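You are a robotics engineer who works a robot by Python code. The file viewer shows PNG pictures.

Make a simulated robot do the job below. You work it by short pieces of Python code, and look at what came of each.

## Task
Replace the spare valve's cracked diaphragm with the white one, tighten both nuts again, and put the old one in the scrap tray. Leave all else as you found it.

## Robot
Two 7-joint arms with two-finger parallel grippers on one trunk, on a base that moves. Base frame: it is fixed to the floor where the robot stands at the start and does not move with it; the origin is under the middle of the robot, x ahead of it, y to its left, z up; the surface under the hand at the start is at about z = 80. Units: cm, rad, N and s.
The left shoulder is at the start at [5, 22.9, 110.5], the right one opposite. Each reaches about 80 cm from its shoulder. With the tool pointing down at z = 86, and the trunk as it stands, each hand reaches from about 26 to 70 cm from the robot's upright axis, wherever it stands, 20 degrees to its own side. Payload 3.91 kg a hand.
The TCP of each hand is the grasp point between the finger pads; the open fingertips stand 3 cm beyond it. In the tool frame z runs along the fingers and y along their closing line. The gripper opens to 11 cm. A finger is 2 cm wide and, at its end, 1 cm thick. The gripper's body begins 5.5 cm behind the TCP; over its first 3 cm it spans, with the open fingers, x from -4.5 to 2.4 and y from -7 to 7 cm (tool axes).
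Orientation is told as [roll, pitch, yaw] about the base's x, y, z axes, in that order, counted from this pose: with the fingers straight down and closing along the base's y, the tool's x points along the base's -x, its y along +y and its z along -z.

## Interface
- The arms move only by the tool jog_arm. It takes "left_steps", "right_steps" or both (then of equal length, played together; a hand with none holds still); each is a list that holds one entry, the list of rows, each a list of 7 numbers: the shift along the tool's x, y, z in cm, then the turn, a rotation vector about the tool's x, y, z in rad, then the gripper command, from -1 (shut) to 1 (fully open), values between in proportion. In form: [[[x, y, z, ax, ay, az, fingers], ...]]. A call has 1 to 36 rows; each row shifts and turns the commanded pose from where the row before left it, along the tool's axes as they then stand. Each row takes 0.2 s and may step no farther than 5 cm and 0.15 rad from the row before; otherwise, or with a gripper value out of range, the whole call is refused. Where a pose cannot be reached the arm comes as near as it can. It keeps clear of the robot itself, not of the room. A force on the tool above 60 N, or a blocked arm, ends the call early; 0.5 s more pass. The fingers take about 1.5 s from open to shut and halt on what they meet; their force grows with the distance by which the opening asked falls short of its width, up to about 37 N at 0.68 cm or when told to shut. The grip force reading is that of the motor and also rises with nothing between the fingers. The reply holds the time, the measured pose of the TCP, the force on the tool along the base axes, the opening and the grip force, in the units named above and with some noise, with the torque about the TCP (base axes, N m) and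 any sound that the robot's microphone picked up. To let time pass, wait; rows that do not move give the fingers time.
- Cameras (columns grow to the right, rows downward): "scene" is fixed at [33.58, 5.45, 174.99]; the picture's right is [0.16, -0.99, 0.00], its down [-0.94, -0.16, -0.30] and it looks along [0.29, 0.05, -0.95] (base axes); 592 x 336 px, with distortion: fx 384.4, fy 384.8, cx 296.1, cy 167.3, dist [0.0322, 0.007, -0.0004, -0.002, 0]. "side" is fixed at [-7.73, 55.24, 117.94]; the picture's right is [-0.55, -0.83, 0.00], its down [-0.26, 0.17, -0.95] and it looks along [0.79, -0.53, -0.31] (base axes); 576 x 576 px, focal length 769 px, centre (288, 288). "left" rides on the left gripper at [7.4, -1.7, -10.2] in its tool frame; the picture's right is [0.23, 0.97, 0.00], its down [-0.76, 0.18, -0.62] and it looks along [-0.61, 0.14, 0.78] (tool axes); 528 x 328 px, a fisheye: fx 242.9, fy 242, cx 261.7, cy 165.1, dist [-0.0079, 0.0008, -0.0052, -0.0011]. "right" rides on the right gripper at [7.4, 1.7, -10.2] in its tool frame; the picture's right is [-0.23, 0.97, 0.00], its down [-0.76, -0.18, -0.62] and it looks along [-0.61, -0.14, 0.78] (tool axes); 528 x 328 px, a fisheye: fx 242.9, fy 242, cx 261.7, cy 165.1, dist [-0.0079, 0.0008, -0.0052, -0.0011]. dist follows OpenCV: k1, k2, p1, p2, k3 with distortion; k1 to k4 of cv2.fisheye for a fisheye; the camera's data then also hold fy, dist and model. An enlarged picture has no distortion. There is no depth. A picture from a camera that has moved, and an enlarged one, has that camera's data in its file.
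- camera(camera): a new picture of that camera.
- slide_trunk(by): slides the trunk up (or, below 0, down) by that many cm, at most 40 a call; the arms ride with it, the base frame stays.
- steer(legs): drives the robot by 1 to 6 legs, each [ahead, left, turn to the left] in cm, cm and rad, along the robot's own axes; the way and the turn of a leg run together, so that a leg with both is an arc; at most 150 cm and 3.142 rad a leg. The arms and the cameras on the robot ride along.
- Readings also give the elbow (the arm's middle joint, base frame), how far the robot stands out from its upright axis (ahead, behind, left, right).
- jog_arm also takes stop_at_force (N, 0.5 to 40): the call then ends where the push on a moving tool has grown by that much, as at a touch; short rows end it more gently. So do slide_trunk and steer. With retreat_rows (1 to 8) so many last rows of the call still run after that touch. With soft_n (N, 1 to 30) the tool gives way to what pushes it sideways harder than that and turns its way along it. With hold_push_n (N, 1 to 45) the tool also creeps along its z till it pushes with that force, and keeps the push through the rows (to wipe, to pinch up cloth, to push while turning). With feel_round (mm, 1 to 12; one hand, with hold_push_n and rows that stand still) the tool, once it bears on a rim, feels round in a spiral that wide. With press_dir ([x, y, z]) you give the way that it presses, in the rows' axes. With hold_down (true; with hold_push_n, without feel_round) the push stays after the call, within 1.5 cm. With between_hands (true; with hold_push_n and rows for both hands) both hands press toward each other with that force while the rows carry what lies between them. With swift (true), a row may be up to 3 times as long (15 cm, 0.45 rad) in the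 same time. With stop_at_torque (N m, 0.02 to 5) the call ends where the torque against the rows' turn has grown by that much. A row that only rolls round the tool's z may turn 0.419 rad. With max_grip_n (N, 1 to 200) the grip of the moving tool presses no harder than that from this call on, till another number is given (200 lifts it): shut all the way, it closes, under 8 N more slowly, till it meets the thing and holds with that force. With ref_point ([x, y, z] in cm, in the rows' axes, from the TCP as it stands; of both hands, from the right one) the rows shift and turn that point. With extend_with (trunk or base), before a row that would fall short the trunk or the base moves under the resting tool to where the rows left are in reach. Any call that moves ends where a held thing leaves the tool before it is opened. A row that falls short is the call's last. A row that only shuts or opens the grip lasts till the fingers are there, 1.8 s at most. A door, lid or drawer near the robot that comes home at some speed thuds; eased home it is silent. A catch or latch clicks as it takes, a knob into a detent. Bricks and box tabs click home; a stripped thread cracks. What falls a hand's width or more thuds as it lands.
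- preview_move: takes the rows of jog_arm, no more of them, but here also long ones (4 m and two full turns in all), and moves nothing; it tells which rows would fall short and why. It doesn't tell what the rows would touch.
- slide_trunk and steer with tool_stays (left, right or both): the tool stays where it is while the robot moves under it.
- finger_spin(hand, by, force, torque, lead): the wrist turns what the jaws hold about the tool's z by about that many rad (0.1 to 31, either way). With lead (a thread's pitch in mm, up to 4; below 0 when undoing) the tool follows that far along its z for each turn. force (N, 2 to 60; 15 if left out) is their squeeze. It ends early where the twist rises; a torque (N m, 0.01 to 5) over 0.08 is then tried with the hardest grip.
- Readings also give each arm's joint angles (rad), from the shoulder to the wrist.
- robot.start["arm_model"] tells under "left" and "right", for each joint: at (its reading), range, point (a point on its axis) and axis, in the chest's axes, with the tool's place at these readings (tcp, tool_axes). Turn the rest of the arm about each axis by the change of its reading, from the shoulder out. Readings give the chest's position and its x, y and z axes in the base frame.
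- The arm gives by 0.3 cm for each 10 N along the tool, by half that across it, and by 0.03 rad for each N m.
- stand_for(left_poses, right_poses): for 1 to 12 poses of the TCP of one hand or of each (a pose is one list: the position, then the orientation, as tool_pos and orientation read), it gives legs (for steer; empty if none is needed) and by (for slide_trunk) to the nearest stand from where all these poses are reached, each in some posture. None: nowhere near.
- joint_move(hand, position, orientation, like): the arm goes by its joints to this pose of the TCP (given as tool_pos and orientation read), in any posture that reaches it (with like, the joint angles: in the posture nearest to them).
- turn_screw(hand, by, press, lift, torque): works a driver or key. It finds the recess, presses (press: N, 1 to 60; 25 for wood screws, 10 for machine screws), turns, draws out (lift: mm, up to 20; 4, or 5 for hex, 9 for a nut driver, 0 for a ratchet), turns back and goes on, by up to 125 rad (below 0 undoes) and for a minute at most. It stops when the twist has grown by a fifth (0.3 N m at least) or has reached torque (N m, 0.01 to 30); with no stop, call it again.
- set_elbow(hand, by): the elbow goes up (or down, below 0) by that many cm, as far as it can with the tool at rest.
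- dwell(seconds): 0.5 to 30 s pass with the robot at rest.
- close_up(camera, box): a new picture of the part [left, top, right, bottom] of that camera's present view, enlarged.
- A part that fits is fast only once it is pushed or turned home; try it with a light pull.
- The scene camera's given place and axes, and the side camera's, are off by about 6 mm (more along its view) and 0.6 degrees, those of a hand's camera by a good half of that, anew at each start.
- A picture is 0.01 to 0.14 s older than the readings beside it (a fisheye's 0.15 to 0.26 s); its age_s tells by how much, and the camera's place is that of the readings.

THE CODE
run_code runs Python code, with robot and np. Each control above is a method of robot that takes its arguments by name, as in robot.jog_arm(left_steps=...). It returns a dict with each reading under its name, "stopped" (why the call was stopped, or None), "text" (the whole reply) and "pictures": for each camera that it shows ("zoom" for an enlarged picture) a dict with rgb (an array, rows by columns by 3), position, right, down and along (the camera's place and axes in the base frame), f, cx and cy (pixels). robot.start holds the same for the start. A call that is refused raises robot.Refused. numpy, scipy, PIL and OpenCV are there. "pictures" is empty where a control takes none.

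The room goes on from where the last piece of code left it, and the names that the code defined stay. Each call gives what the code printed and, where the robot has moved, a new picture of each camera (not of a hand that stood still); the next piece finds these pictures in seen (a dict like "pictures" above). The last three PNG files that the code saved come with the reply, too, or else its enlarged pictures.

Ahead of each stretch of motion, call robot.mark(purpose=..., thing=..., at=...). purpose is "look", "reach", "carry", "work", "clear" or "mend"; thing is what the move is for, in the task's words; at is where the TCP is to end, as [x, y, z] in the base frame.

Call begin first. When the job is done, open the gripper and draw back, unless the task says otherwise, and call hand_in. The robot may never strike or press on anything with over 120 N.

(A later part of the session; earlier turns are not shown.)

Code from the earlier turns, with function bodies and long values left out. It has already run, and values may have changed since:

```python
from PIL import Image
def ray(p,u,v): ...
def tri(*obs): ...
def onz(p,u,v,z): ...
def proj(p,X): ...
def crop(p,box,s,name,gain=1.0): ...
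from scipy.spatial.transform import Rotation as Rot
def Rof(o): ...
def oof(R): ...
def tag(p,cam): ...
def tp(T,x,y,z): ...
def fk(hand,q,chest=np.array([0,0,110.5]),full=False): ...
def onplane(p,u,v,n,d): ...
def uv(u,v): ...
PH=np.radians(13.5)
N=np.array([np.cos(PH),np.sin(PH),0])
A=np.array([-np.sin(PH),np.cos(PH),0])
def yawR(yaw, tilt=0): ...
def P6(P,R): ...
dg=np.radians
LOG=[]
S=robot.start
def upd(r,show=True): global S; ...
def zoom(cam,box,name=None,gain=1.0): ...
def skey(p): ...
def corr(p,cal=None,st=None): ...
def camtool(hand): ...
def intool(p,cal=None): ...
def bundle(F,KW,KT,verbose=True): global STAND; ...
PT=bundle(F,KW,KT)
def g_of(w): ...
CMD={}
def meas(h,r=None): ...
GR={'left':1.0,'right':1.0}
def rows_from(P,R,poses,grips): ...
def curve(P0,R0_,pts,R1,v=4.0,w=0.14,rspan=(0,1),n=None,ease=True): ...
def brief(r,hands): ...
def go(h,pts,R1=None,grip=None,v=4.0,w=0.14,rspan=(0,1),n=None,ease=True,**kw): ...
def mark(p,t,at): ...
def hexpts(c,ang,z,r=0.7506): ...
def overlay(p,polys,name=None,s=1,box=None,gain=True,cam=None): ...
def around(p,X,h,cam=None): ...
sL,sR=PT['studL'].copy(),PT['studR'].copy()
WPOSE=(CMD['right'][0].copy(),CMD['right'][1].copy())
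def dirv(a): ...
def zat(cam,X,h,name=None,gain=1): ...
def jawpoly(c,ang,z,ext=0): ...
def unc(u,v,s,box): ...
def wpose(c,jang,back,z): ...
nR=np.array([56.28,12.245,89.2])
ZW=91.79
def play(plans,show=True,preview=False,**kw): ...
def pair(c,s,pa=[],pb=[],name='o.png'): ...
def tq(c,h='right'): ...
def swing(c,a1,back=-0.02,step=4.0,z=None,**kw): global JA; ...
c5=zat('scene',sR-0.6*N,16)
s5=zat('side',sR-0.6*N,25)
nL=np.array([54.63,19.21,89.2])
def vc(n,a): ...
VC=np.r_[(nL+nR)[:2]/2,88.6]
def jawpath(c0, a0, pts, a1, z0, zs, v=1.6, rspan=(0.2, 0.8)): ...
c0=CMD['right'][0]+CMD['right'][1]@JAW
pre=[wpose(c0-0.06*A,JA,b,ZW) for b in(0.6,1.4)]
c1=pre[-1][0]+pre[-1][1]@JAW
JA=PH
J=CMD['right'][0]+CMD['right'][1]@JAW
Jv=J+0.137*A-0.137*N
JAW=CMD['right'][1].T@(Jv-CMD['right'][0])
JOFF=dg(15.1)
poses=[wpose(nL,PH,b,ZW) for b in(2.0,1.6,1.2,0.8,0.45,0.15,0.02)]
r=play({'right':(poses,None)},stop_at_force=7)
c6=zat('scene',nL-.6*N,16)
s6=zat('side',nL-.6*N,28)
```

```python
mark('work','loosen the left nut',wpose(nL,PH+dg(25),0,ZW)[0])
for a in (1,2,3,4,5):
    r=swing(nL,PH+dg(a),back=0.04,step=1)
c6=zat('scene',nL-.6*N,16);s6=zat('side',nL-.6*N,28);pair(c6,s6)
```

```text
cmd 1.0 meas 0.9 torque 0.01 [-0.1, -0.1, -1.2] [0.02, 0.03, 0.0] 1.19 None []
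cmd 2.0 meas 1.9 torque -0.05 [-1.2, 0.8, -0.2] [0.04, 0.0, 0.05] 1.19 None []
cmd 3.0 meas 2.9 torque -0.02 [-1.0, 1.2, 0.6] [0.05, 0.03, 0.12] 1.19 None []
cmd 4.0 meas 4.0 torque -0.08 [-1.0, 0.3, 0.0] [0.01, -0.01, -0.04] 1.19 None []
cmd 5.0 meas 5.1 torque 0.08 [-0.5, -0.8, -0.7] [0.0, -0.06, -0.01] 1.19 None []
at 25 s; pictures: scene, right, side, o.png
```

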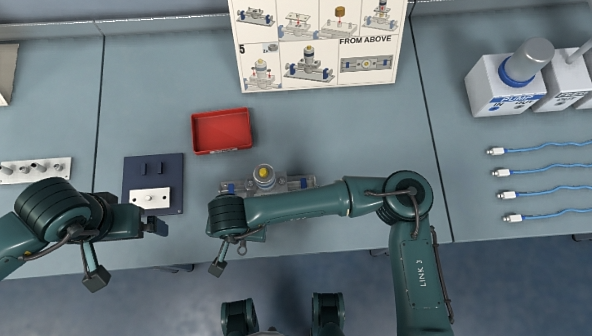

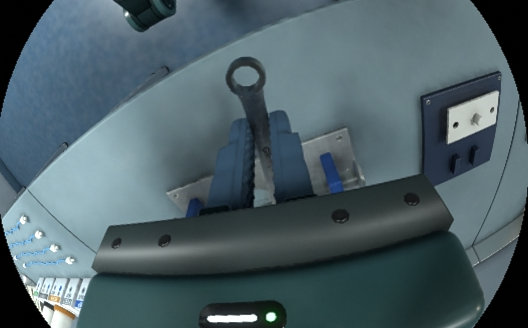

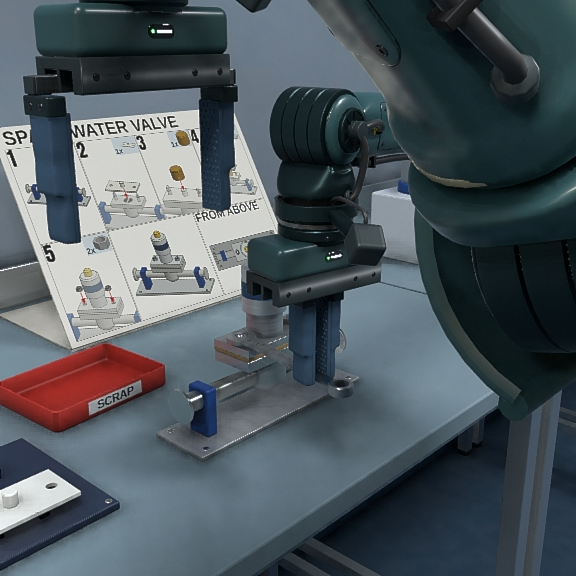

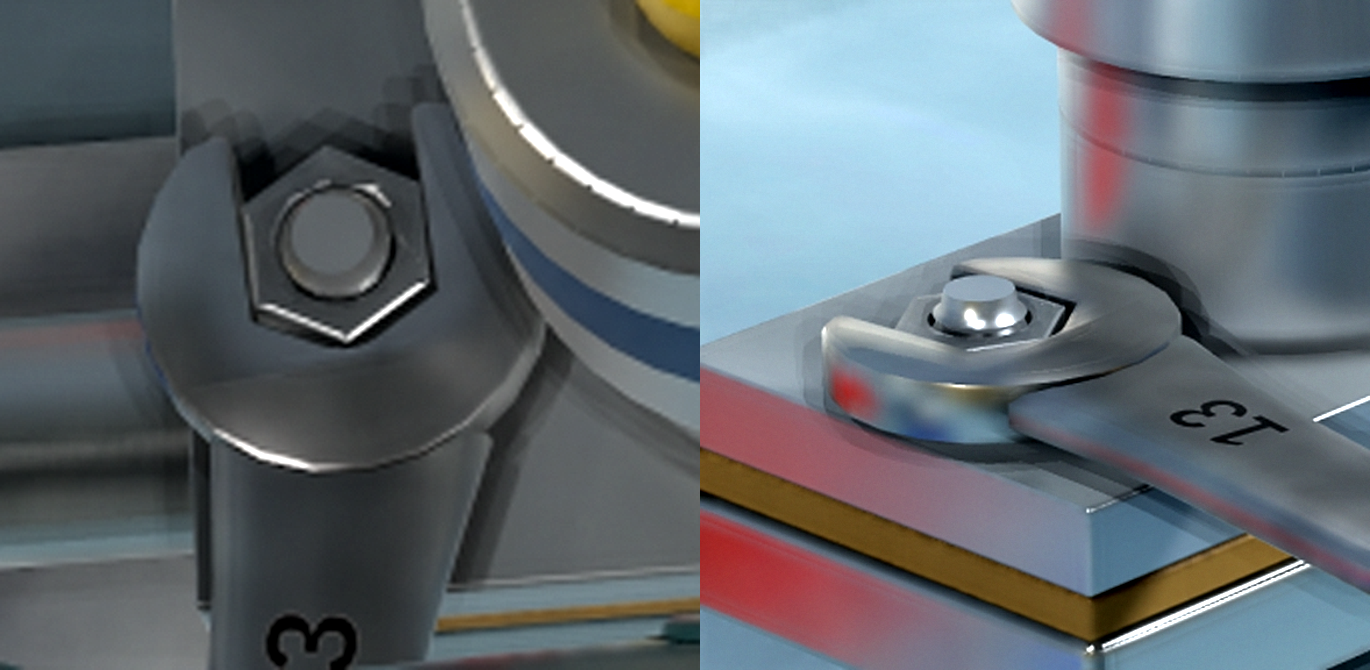

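```python
print([ (l['right_tool_pos'],l['right_orientation']) for l in LOG[-6:]])
r=swing(nL,PH+dg(25),back=0.06,step=4,stop_at_force=15)
c6=zat('scene',nL-.6*N,16);s6=zat('side',nL-.6*N,28);pair(c6,s6)
```

```text
[([43.22, 19.28, 91.83], [0.003, 0.001, -0.026]), ([43.1, 19.09, 91.77], [-0.004, -0.003, -0.013]), ([43.08, 18.97, 91.88], [-0.001, -0.006, 0.005]), ([43.1, 18.7, 91.82], [0.0, -0.004, 0.023]), ([43.09, 18.49, 91.81], [0.0, -0.005, 0.042]), ([43.14, 18.33, 91.8], [0.001, -0.002, 0.061])]
cmd 25.0 meas 25.0 torque -0.11 [-0.1, 0.8, -0.6] [0.02, 0.0, -0.02] 1.19 None []
at 27 s; pictures: scene, right, side, o.png
```

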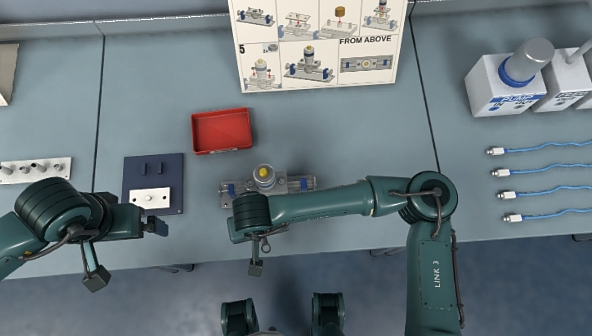

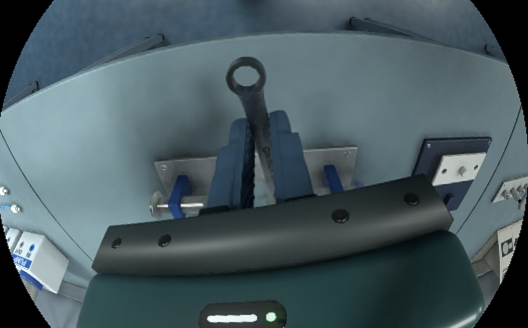

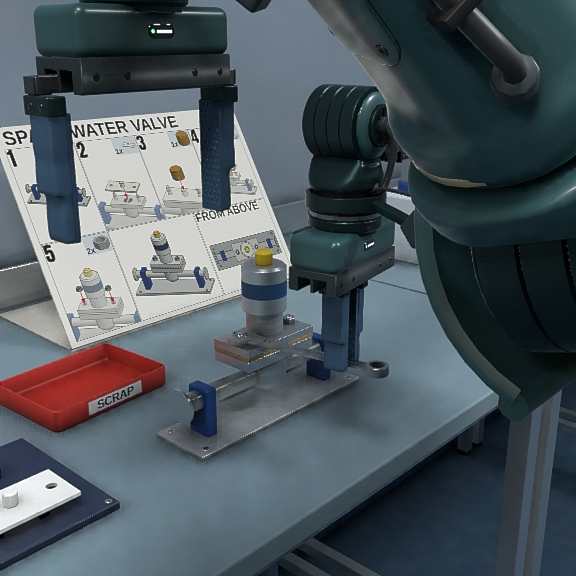

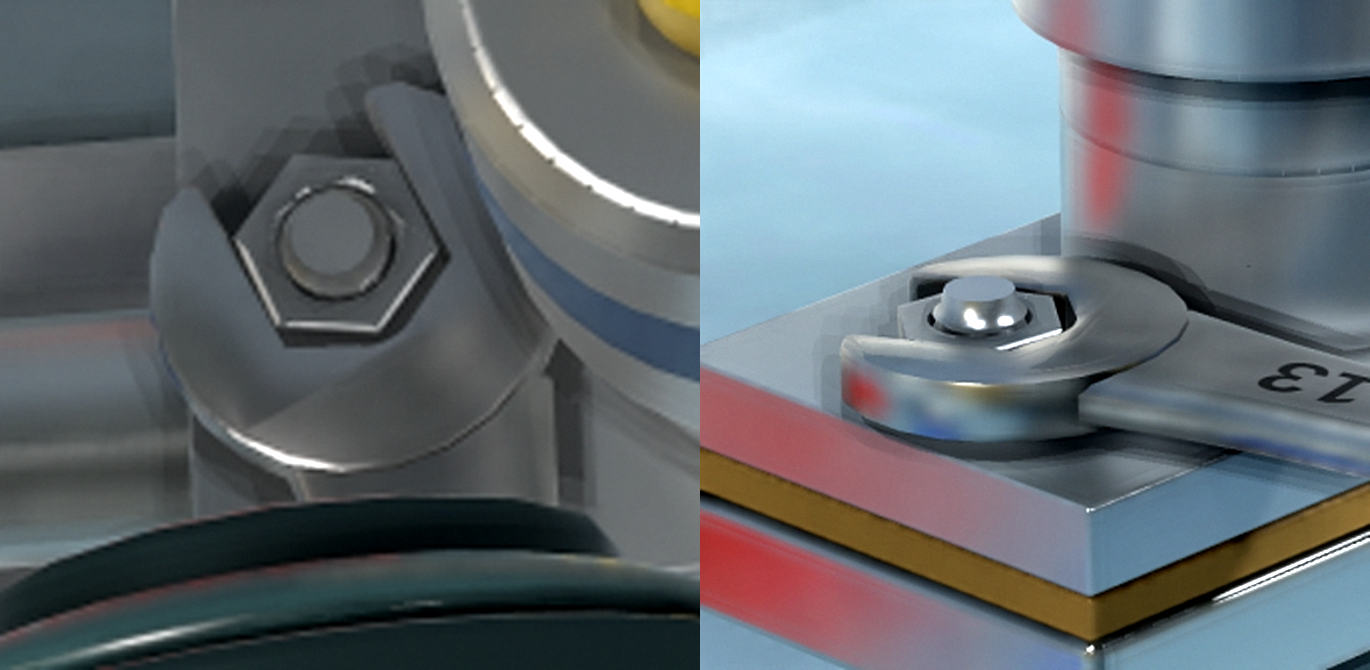

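```python
P,R=CMD['right'];c0=P+R@JAW
pre=[(P+[0,0,0.45],R),(P+[0,0,0.95],R)]
Pe,Re=WPOSE;ce=Pe+Re@JAW;ae=oof(Re)[2]+JOFF
poses=pre+jawpath(c0,JA,[c0-2.0*N+0.2*A,vc(-6,2.5),vc(-6,-7),vc(0,-17),ce,ce],ae,ZW+0.95,[ZW+1.0,ZW+1.1,ZW+1.5,ZW+0.5,ZW-3,Pe[2]+0.6],v=3.5,rspan=(0.1,0.6))
for P,R in poses: c=P+R@JAW-VC;print(round(c@N,2),round(c@A,2),round(c[2],2),P)
mark('carry','wrench back to its place',Pe)
play({'right':(poses,None)})
r=play({'right':([(Pe+[0,0,d],Re) for d in(0.35,0.15,0.03)],None)},stop_at_force=3)
```

```text
-0.04 3.55 1.07 [44.18 14.54 92.24]
-0.04 3.55 1.57 [44.18 14.54 92.74]
-1.73 3.57 1.61 [42.53 14.17 92.78]
-4.89 2.56 1.7 [39.67 12.51 92.87]
-5.93 -0.61 1.85 [39.28  9.48 93.02]
-5.9 -3.98 1.97 [39.98  6.49 93.14]
-5.18 -7.28 1.94 [41.35  3.74 93.11]
-3.88 -10.4 1.76 [43.24  1.3  92.93]
-2.15 -13.29 1.46 [45.52 -0.8  92.63]
0.08 -15.78 0.97 [48.18 -2.41 92.14]
2.72 -17.78 0.28 [51.21 -3.72 91.45]
5.64 -19.27 -0.55 [54.4  -4.49 90.62]
8.56 -20.46 -1.76 [57.51 -4.96 89.41]
10.88 -21.39 -4.0 [59.99 -5.33 87.17]
11.71 -21.73 -6.35 [60.88 -5.46 84.82]
11.8 -21.76 -7.53 [60.97 -5.47 83.64]
t 30.4 stopped None
 right pos [60.82 -5.7  83.68] ori(deg) [ 0.11 -0.17 13.75] F [0.3, 0.1, -0.6] T [0.04, 0.02, 0.01] w 1.19 gf 37.2 | cmd err [-0.15 -0.23  0.04]
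t 31.2 stopped None
 right pos [60.92 -5.68 83.14] ori(deg) [ 0.11 -0.11 13.69] F [-0.4, 0.1, -1.3] T [0.02, 0.03, -0.03] w 1.19 gf 36.8 | cmd err [-0.05 -0.21  0.07]
at 31 s; pictures: scene, right, side
```

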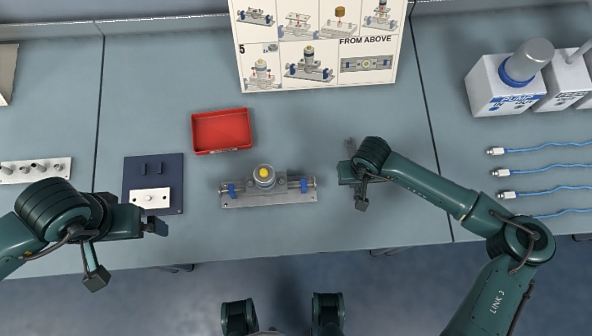

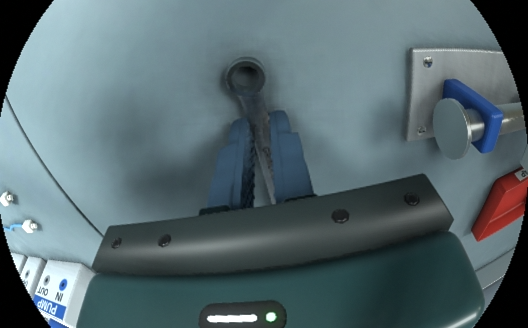

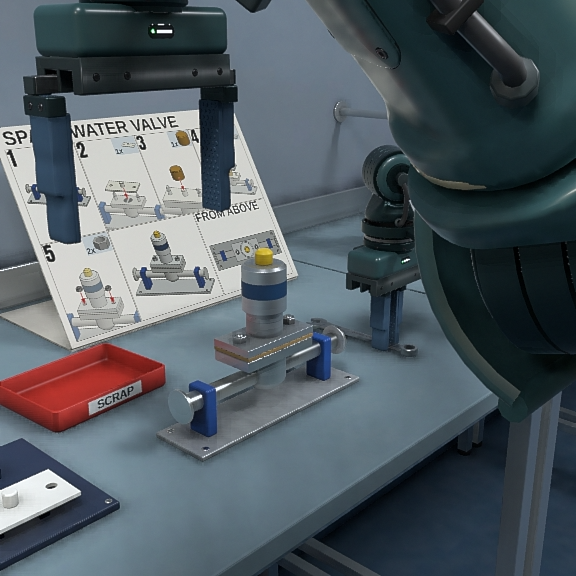

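```python
r=play({'right':([(Pe+[0,0,d],Re) for d in(-0.1,-0.2)],None)},stop_at_force=2.5)
P,R=CMD['right']
mark('clear','wrench',P+[0,0,3])
play({'right':([(P,R)],g_of(2.6))})
WPOSE2=(np.array(S['right_tool_pos']),meas('right')[1])
CMD['right']=(np.array(S['right_tool_pos']),yawR(S['right_orientation'][2]))
OFF=0.5
def npose(h,c,th,z):
    R=yawR(PH+dg(-90 if h=='right' else 90)+th);P=np.array(c,float)-R@[OFF,0,0];P[2]=z;return P,R
P,R=CMD['right']
P1,R1=npose('right',nR-1.0*A,dg(-6),93.6)
pts=[P+[0,0,8],[59,1,97],P1-3*A+[0,0,1.5],P1]
poses=curve(P,R,pts,R1,v=3.5,rspan=(0.1,0.85))
for Pq,Rq in poses: print(Pq,Pq+Rq@[7.4,1.7,-7.3])
play({'right':(poses,g_of(2.3))},preview=True)
```

```text
t 32.4 stopped stopped in row 2 (right hand): the force on the tool changed by as much as was asked; the commanded pose now lies on the row's line, as far along as the tool got
 right pos [60.88 -5.69 82.95] ori(deg) [ 0.06 -0.11 13.75] F [0.2, -0.9, -0.5] T [0.01, -0.01, 0.0] w 1.19 gf 36.7 | cmd err [-0.09 -0.22  0.04]
t 33.0 stopped None
 right pos [60.88 -5.7  82.95] ori(deg) [ 0.06 -0.11 13.75] F [-0.4, -0.1, 0.3] T [0.0, -0.03, -0.02] w 2.58 gf 0.2 | cmd err [-0.09 -0.23  0.04]
[60.87 -5.66 84.61] [53.28 -5.77 91.91]
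[60.82 -5.48 86.72] [53.25 -4.87 94.02]
[60.75 -5.22 88.27] [53.33 -3.61 95.57]
[60.64 -4.83 89.8 ] [53.5  -2.25 97.1 ]
[60.48 -4.28 91.26] [53.75 -0.77 98.56]
[60.27 -3.52 92.62] [54.06  0.85 99.92]
[59.99 -2.52 93.81] [ 54.41   2.63 101.11]
[59.66 -1.34 94.8 ] [ 54.82   4.51 102.1 ]
[59.3  -0.02 95.59] [ 55.28   6.42 102.89]
[58.92  1.41 96.11] [ 55.78   8.33 103.41]
[58.52  2.92 96.28] [ 56.34  10.2  103.58]
[58.14  4.43 96.05] [ 56.94  11.93 103.35]
[57.77  5.9  95.61] [ 57.58  13.49 102.91]
[57.37  7.51 95.05] [ 58.09  15.07 102.35]
[56.83  9.75 94.1 ] [ 57.54  17.31 101.4 ]
[56.58 10.78 93.6 ] [ 57.3   18.34 100.9 ]
16 rows: every row is in reach
at 33 s; pictures: scene, right, side
```

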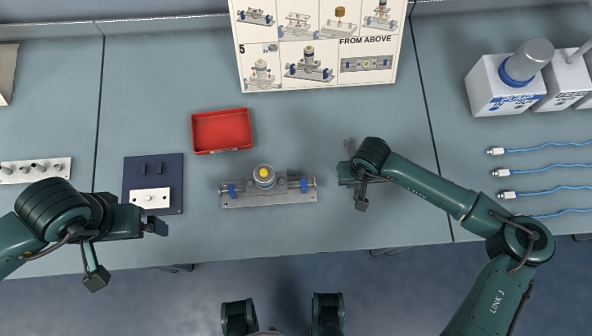

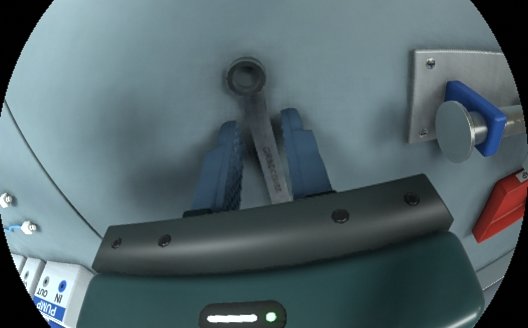

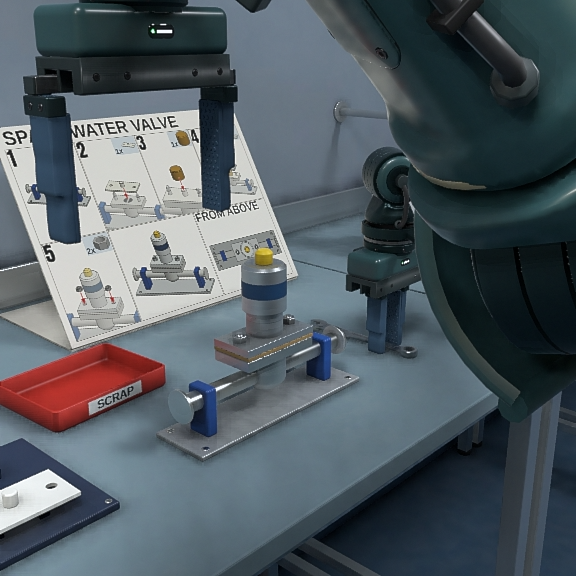

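```python
P1,R1=npose('right',nR-0.3*A,dg(-6),93.0)
pts=[P+[0,0,8],[59,1,97],P1-3*A+[0,0,1.8],P1]
mark('reach','right nut',npose('right',nR,dg(-6),91.75)[0])
go('right',pts,R1,g_of(2.3),v=3.5,rspan=(0.1,0.85),show='full')
def fingers(P,R,w):
    return [[P+R@np.array([x,s*(w/2+y),3]) for x,y in[(1,0),(-1,0),(-1,1),(1,1)]] for s in(1,-1)]
s7=zat('side',nR+[0,0,1],40)
overlay(s7,fingers(*CMD['right'],2.3)+[hexpts(nR,PH+dg(24),89.2)],'o.png',s=1.5)
l6=zat('left',nR+[0,0,1],30,'l6.png',2)
```

```text
t: 36.5
left_tool_pos: [38.15, 35.44, 109.2]
left_orientation: [-0.001, -0.001, 0.234]
left_force: [-0.1, -0.3, -0.3]
left_torque: [0.02, -0.01, 0.0]
left_grip_width: 11.01
left_grip_force: 0.2
left_joint angles: [-0.278, 2.34, 0.646, 2.084, -0.812, 1.412, -2.33]
left_elbow: [12.14, 50.42, 131.81]
right_tool_pos: [56.3, 11.57, 92.97]
right_orientation: [-0.004, -0.001, -1.446]
right_force: [-1.3, 0.1, -0.1]
right_torque: [0.02, 0.02, 0.01]
right_grip_width: 2.25
right_grip_force: 0.2
right_joint angles: [1.531, 0.344, -1.47, 1.588, -1.606, 1.662, -0.218]
right_elbow: [51.54, -18.11, 109.43]
right joints allow a turn about the tool's z of: [3.142, -2.793]
trunk travel left (down, up): [-32.3, 18.0]
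robot x, y, heading: [9.96, 4.59, 0.236]
stands out: [52.2, 29.5, 51.6, 37.5]
chest position: [10.34, 4.39, 110.42]
chest axes: [[0.9724, 0.2335, 0.0], [-0.2335, 0.9724, 0.0], [0.0, 0.0, 1.0]]
at 37 s; pictures: scene, right, side, o.png, l6.png
```

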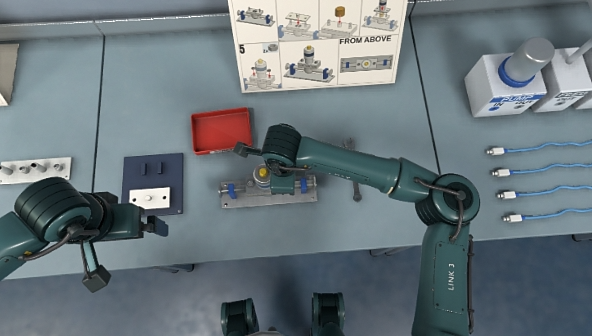

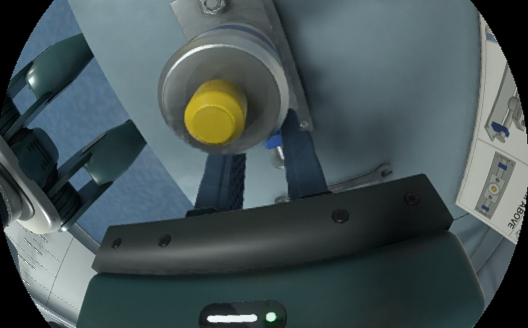

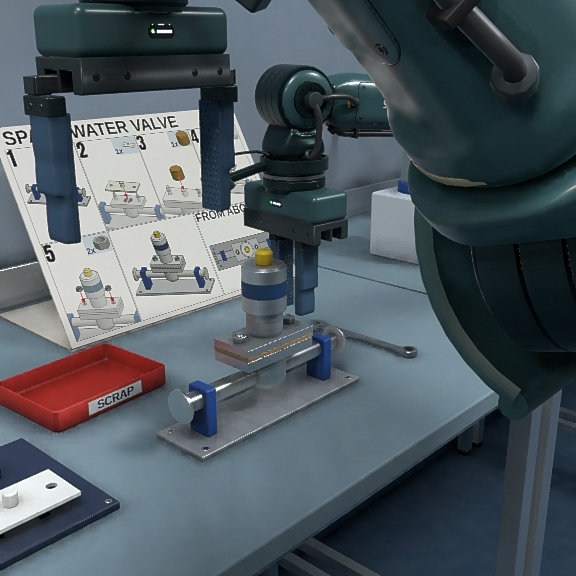

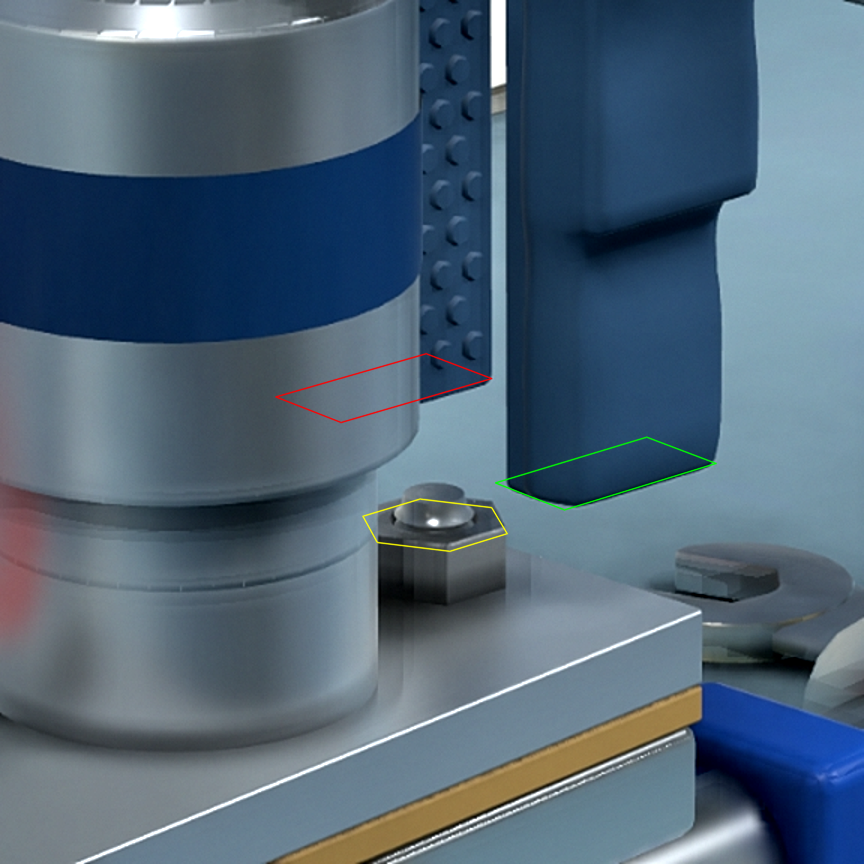

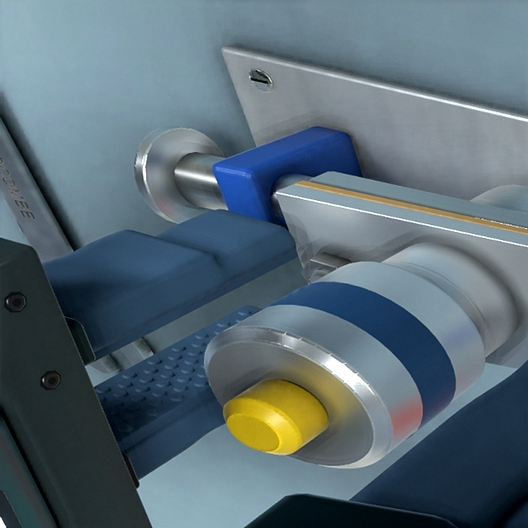

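```python
def circ(c,r,z,n=36): return [np.array([c[0]+r*np.cos(a),c[1]+r*np.sin(a),z]) for a in np.linspace(0,2*np.pi,n,endpoint=False)]
def handcam(p,pose=None):
    P,R=pose or CMD[p['cam']];t=intool(p);q=dict(t);q['position']=P+R@t['position']
    for k in('right','down','along'): q[k]=R@t[k]
    return q
def flange(z,c=None,L=4.8,W=2.46):
    c=VC if c is None else c
    return [np.r_[c[:2],z]+a*L*A+n*W*N for a,n in[(1,1),(1,-1),(-1,-1),(-1,1)]]
r11=zoom('right',[150,0,320,170])
overlay(r11,[circ(VC,2.0,95.9),circ(VC,0.62,97.38),hexpts(nL,PH+dg(24),89.2),flange(88.6),[PT['bFL']]],'o.png',s=1.7,cam=handcam(r11))
```

```text
at 37 s; pictures: o.png
```

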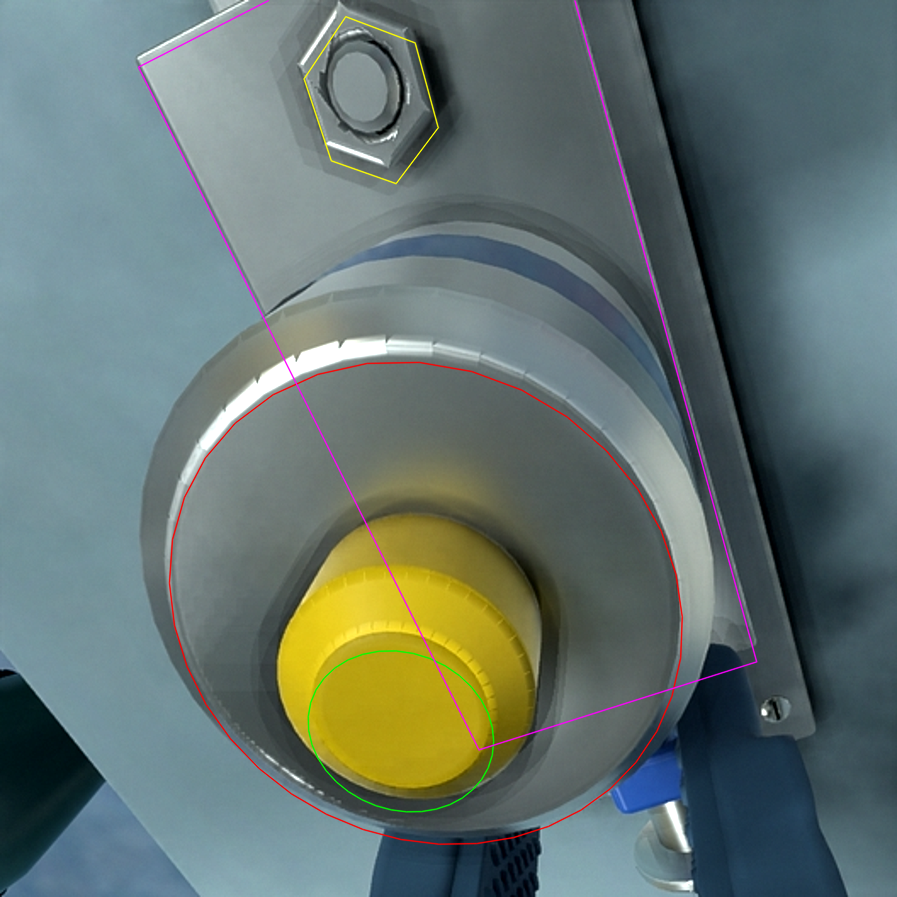

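```python
NC={'right':nR+0.05*A,'left':nL.copy()}
ZN={'right':91.75,'left':91.75}
GO,GC=g_of(2.15),g_of(0.95)
h='right'
poses=[npose(h,NC[h]-0.15*A,dg(-6),92.5),npose(h,NC[h],dg(-6),92.0),npose(h,NC[h],dg(-6),ZN[h])]
r=play({h:(poses,None)},stop_at_force=4)
if not r['stopped']:
    mark('work','unscrew the right nut',poses[-1][0])
    r=play({h:([poses[-1]]*3,GC)})
    r=play({h:([npose(h,NC[h],dg(a),ZN[h]) for a in(1,8.5,16,23,30,30,30)],GC)})
s7=zat('side',nR+[0,0,1],40)
overlay(s7,fingers(*CMD['right'],1.3),'o.png',s=1.5)
```

```text
t 37.6 stopped None
 right pos [56.29 11.84 91.78] ori(deg) [  0.     0.   -82.74] F [0.7, -0.9, 0.1] T [-0.03, 0.01, 0.0] w 2.25 gf 0.0 | cmd err [-0.04  0.04  0.03]
t 38.9 stopped None
 right pos [56.28 11.9  91.83] ori(deg) [ -0.11  -0.17 -82.79] F [-0.1, 0.8, -0.3] T [-0.03, -0.01, -0.01] w 1.23 gf 12.6 | cmd err [-0.05  0.1   0.08]
t 40.5 stopped None
 right pos [56.56 11.94 91.88] ori(deg) [ -0.34  -0.11 -46.58] F [-0.8, -3.2, 2.5] T [-0.01, 0.04, 0.03] w 1.2 gf 18.2 | cmd err [-0.05  0.01  0.13]
at 41 s; pictures: scene, right, side, o.png
```

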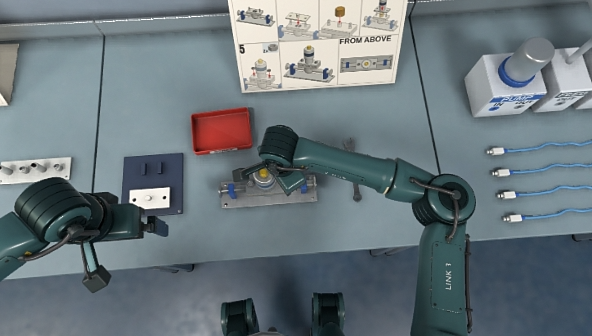

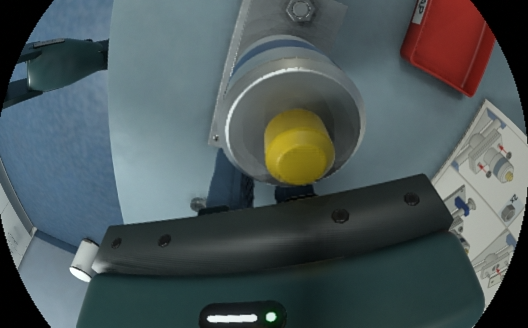

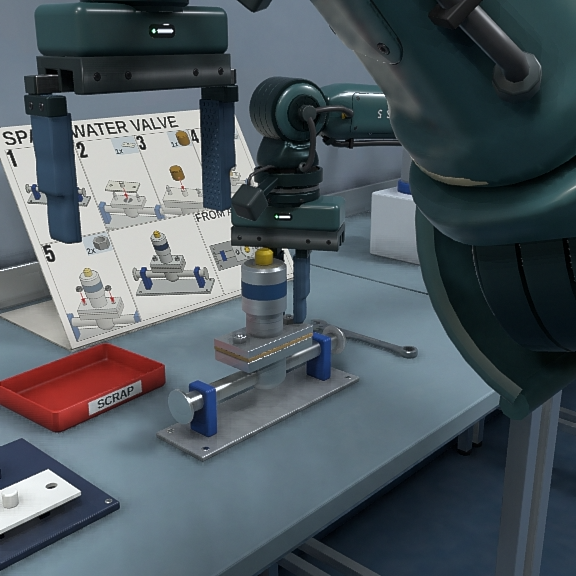

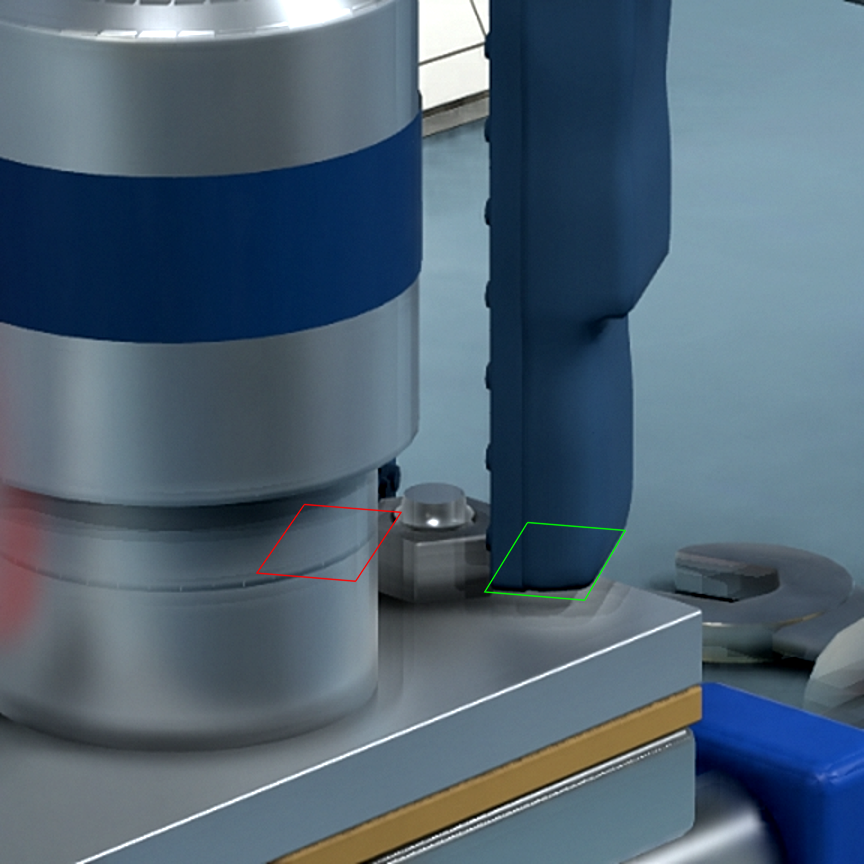

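```python
TH={'right':dg(30),'left':0.}
def row(g,az=0.,dz=0.,dx=0.,dy=0.): return [float(dx),float(dy),float(dz),0.,0.,float(az),float(g)]
def spin(h,rows,show=True,**kw):
    r=upd(robot.jog_arm(**{h+'_steps':[rows]},ref_point=[OFF,0,0],**kw),False)
    P,R=CMD[h];C=P+R@[OFF,0,0]
    for q in rows: C=C+R@np.array(q[:3]);R=R@Rot.from_rotvec(q[3:6]).as_matrix()
    CMD[h]=(C-R@[OFF,0,0],R);GR[h]=rows[-1][6]
    if r['stopped']: CMD[h]=(meas(h)[0],yawR(r[h+'_orientation'][2]));print('STOPPED',r['stopped'])
    if show: brief(r,[h])
    ex=[l for l in r['text'].split('\n') if any(k in l for k in('sound','click','crack','thud','heard','mean'))]
    if ex and show: print(ex)
    return r
r=spin(h,[row(GO),row(GO),row(GO)])
r=spin(h,[row(GO,dg(20))]*3+[row(GO)]*2)
s7=zat('side',nR+[0,0,1],40)
overlay(s7,fingers(*CMD['right'],2.15),'o.png',s=1.5)
```

```text
t 41.9 stopped None
 right pos [56.56 11.93 91.88] ori(deg) [ -0.29   0.   -46.35] F [-0.1, 0.2, -0.1] T [0.01, -0.03, 0.02] w 2.14 gf 0.0 | cmd err [-0.05 -0.    0.13]
['left_mean force: [-0.17, -0.32, 0.31]', 'right_mean force: [0.02, 0.03, 0.02]']
t 43.0 stopped None
 right pos [56.07 11.8  91.86] ori(deg) [   0.11    0.17 -106.8 ] F [0.0, -0.4, -0.2] T [-0.04, -0.01, 0.0] w 2.14 gf 0.1 | cmd err [-0.06 -0.01  0.11]
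['left_mean force: [-0.33, 0.32, -0.23]', 'right_mean force: [-0.28, -0.34, -0.35]']
at 43 s; pictures: scene, right, side, o.png
```

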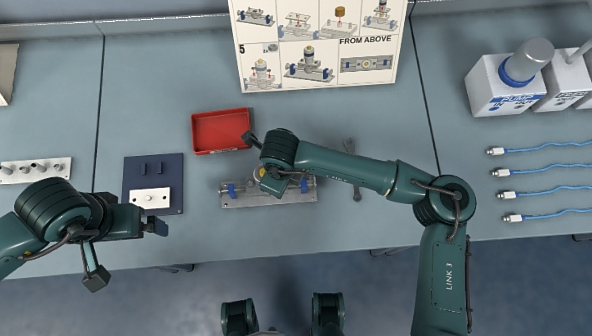

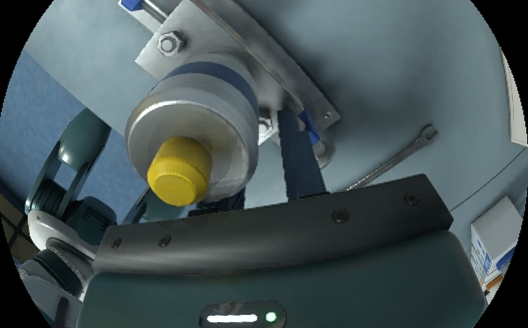

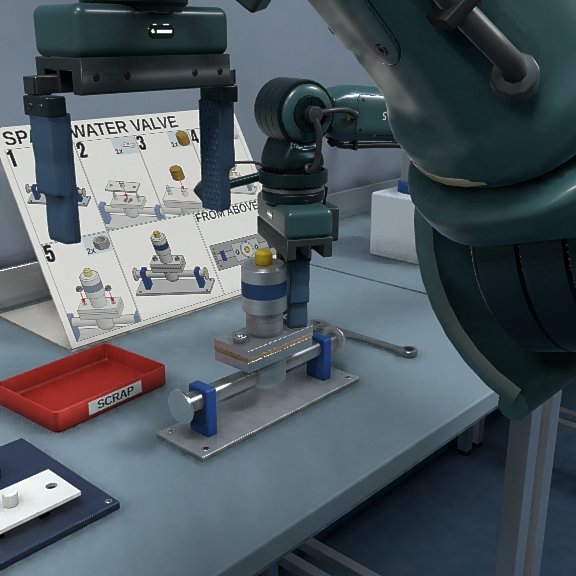

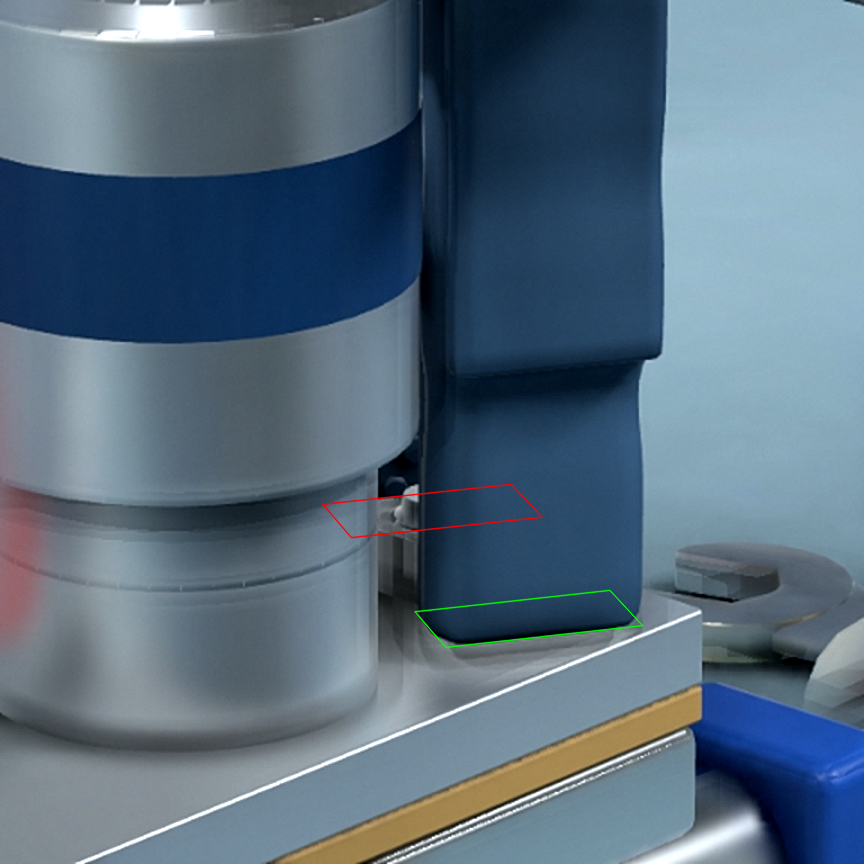

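```python
r12=zoom('right',[240,100,296,156])
a=overlay(r12,[hexpts(nR,PH+dg(60),89.2)],s=1,cam=handcam(r12))
STK={'right':1,'left':0}
def undo_rows(n,first_back=False):
    rows=[]
    for i in range(n):
        if i or first_back: rows+=[row(GO)]+[row(GO,dg(20))]*3+[row(GO,dz=-0.0208)]
        rows+=[row(GC)]+[row(GC,-dg(20))]*3+[row(GC)]
    return rows
r=spin(h,undo_rows(3)+[row(GC)]);STK[h]+=3
s8=zat('side',nR+[0,0,0.2],20)
b=overlay(s8,[hexpts(nR,PH,89.2)],s=528/576)
Image.fromarray(np.hstack([a[:528],b[:528]])).save('o.png')
```

```text
t 49.9 stopped None
 right pos [56.58 12.02 91.94] ori(deg) [ -0.06  -0.17 -46.47] F [-0.4, -1.9, -0.7] T [-0.05, 0.02, 0.02] w 1.24 gf 17.8 | cmd err [-0.03  0.09  0.15]
['left_mean force: [0.23, 0.26, 0.21]', 'right_mean force: [-1.45, -2.36, -0.13]']
at 50 s; pictures: scene, right, side, o.png
```

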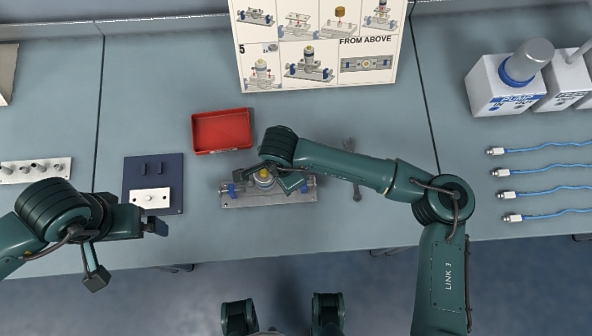

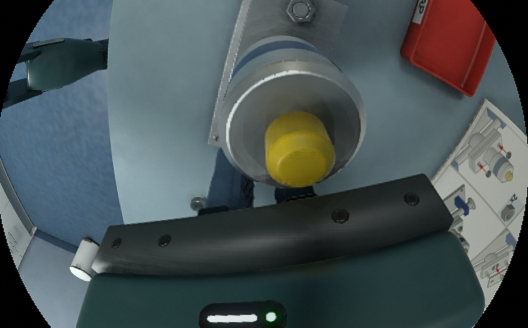

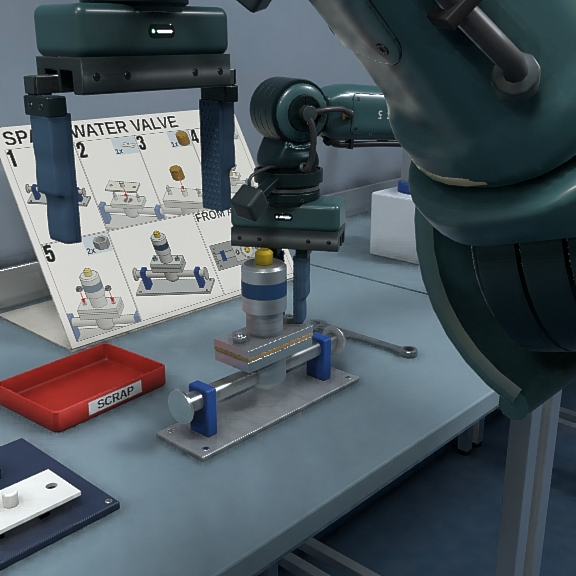

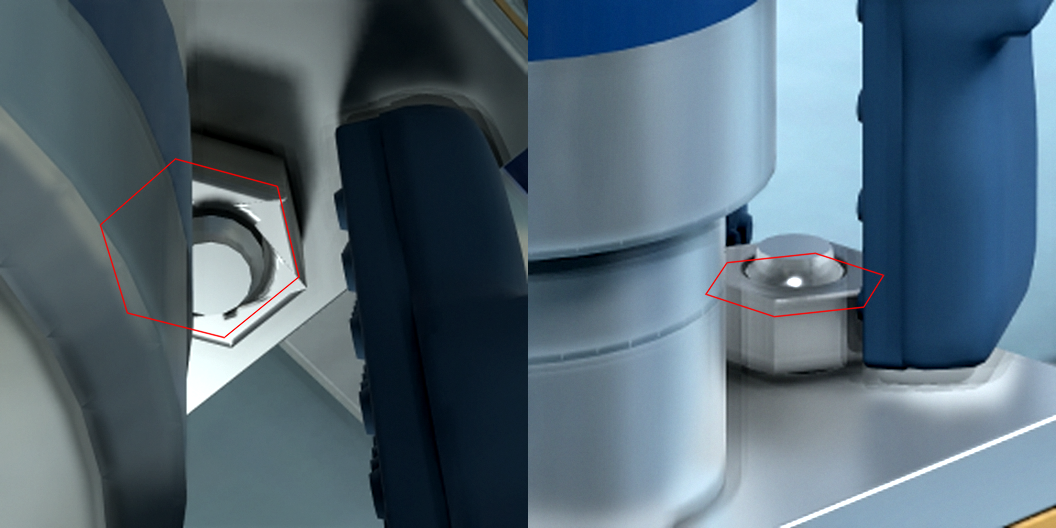

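```python
def nutshot(c,ang=PH,name='o.png',zs=(89.2,)):
    s=zat('side',c+[0,0,0.3],20)
    return overlay(s,[hexpts(c,ang,z) for z in zs],name,s=1.3)
for k in range(2):
    rows=undo_rows(3,True)+[row(GC)]
    if k==0: rows[4][1]=-0.035
    r=spin(h,rows);STK[h]+=3
print(STK)
_=nutshot(nR,zs=(89.2,89.43))
```

```text
t 58.4 stopped None
 right pos [56.58 12.   91.78] ori(deg) [ -0.11   0.17 -46.35] F [-1.4, -3.2, 0.2] T [-0.05, -0.01, 0.0] w 1.24 gf 17.7 | cmd err [ 0.    0.06 -0.07]
['left_mean force: [0.11, 0.08, -0.53]', 'right_mean force: [-1.65, -2.15, -0.11]']
t 66.7 stopped None
 right pos [56.51 11.88 91.96] ori(deg) [  0.11  -0.23 -46.41] F [-0.7, -2.8, 0.1] T [-0.03, 0.04, 0.0] w 1.24 gf 18.2 | cmd err [-0.07 -0.06  0.04]
['left_mean force: [0.53, -0.03, 0.21]', 'right_mean force: [-1.89, -2.72, 0.24]']
{'right': 10, 'left': 0}
at 67 s; pictures: scene, side, o.png
```

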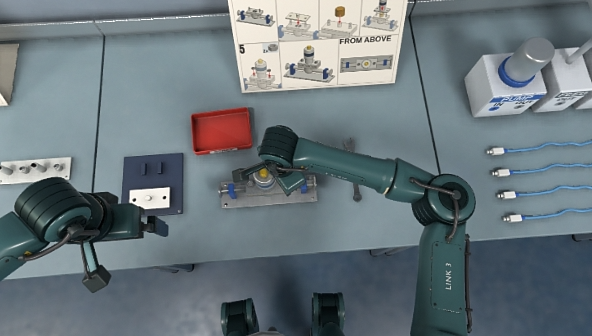

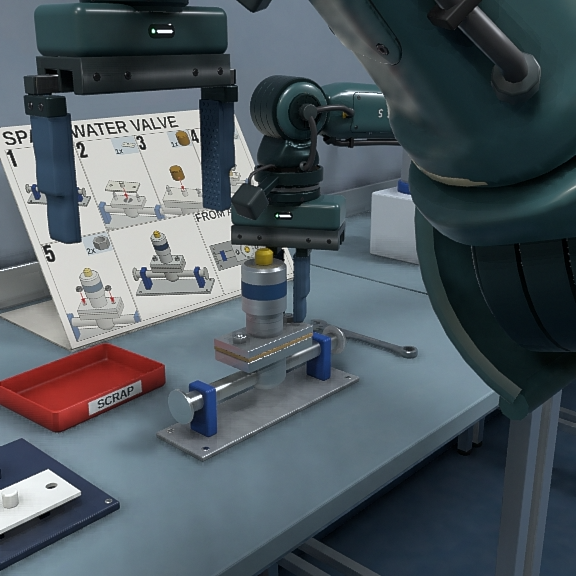

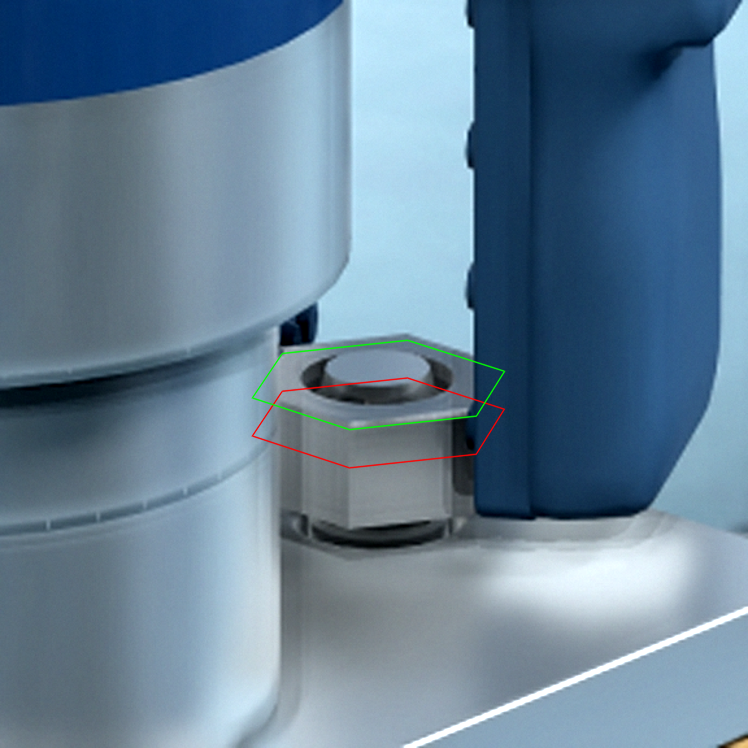

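```python
PULL=0.16;LIFT={'right':0.,'left':0.}
def undo(h,n,shift=None):
    rows=undo_rows(n,True)
    rows[4][2]+=LIFT[h]
    if shift is not None:
        Rb=CMD[h][1]@Rot.from_rotvec([0,0,dg(60)]).as_matrix();d=Rb.T@np.array(shift,float)
        for j in range(3): rows[4][j]+=float(d[j])
    rows[-1][2]=-PULL;rows+=[row(GC)]*3
    r=spin(h,rows,show=False);LIFT[h]=PULL;STK[h]+=n
    print(STK[h],'mean F',r[h+'_mean force'],'w',r[h+'_grip_width'],'z',r[h+'_tool_pos'][2],r['stopped'],[l for l in r['text'].split('\n') if not ':' in l or 'sound' in l])
    return r
for k in range(3):
    r=undo(h,2,[-0.02,-0.04,0] if k==0 else None)
    if r[h+'_mean force'][2]>-1.5 or r['stopped']: break
_=nutshot(nR,zs=(89.2,89.24+0.0208*STK[h]))
```

```text
12 mean F [0.14, -2.3, -1.91] w 1.24 z 92.04 None []
14 mean F [2.4, -1.75, 1.0] w 1.24 z 92.23 None []
at 79 s; pictures: scene, side, o.png
```

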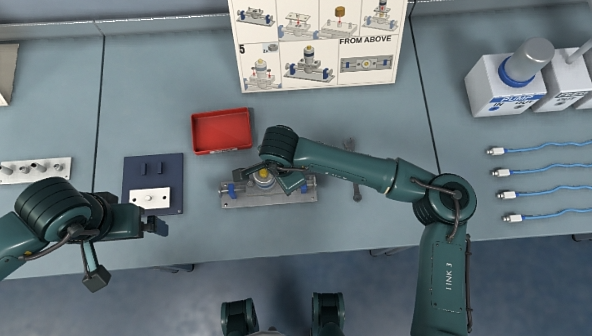

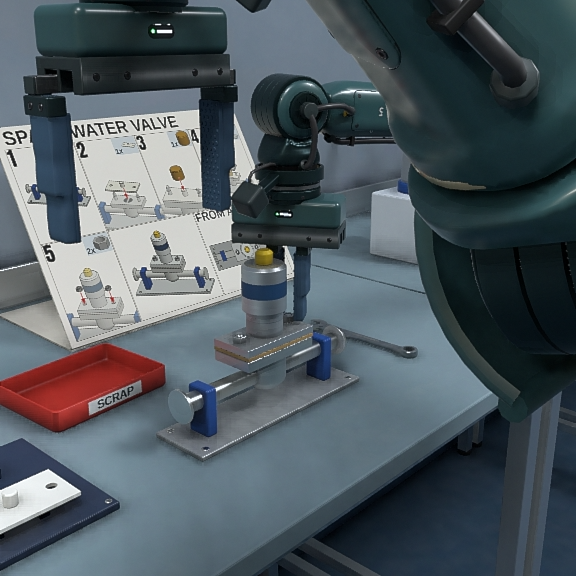

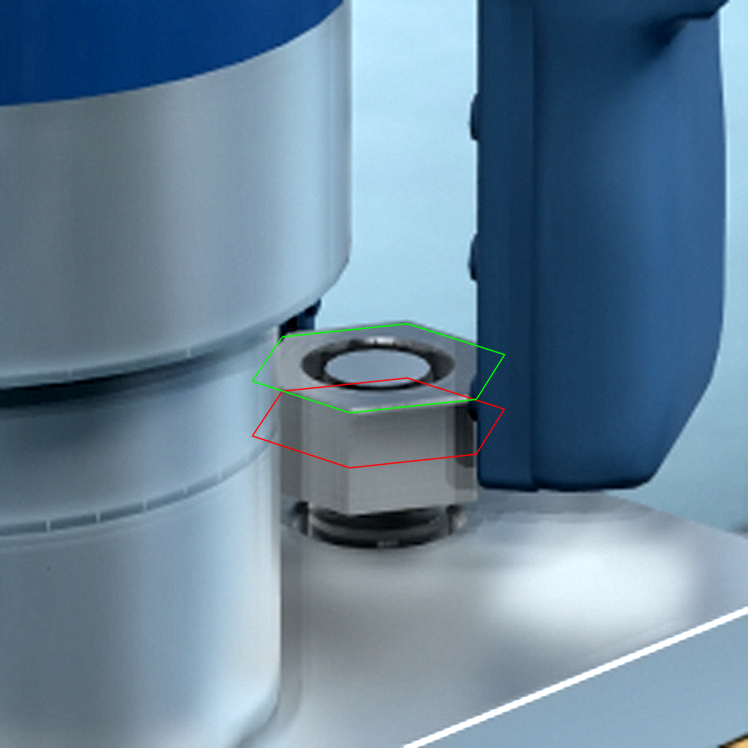

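```python
PULL=0.2
def undo(h,n,shift=None):
    rows=undo_rows(n,True)
    rows[4][2]+=LIFT[h]
    if shift is not None:
        Rb=CMD[h][1]@Rot.from_rotvec([0,0,dg(60)]).as_matrix();d=Rb.T@np.array(shift,float)
        for j in range(3): rows[4][j]+=float(d[j])
    rows+=[row(GC,dz=-PULL)]+[row(GC)]*2
    r=spin(h,rows,show=False);LIFT[h]=PULL;STK[h]+=n
    print(STK[h],'mean F',r.get(h+'_mean force'),r[h+'_force'],'w',r[h+'_grip_width'],'z',r[h+'_tool_pos'][2],r['stopped'],[l for l in r['text'].split('\n') if not ':' in l or 'sound' in l])
    return r
r=undo(h,3,[0.02,-0.01,0])
_=nutshot(nR,zs=(89.2,89.24+0.0208*STK[h]))
```

```text
17 mean F [-2.56, 0.05, -3.9] [-3.1, -0.2, -4.6] w 1.24 z 92.15 None []
at 88 s; pictures: scene, side, o.png
```

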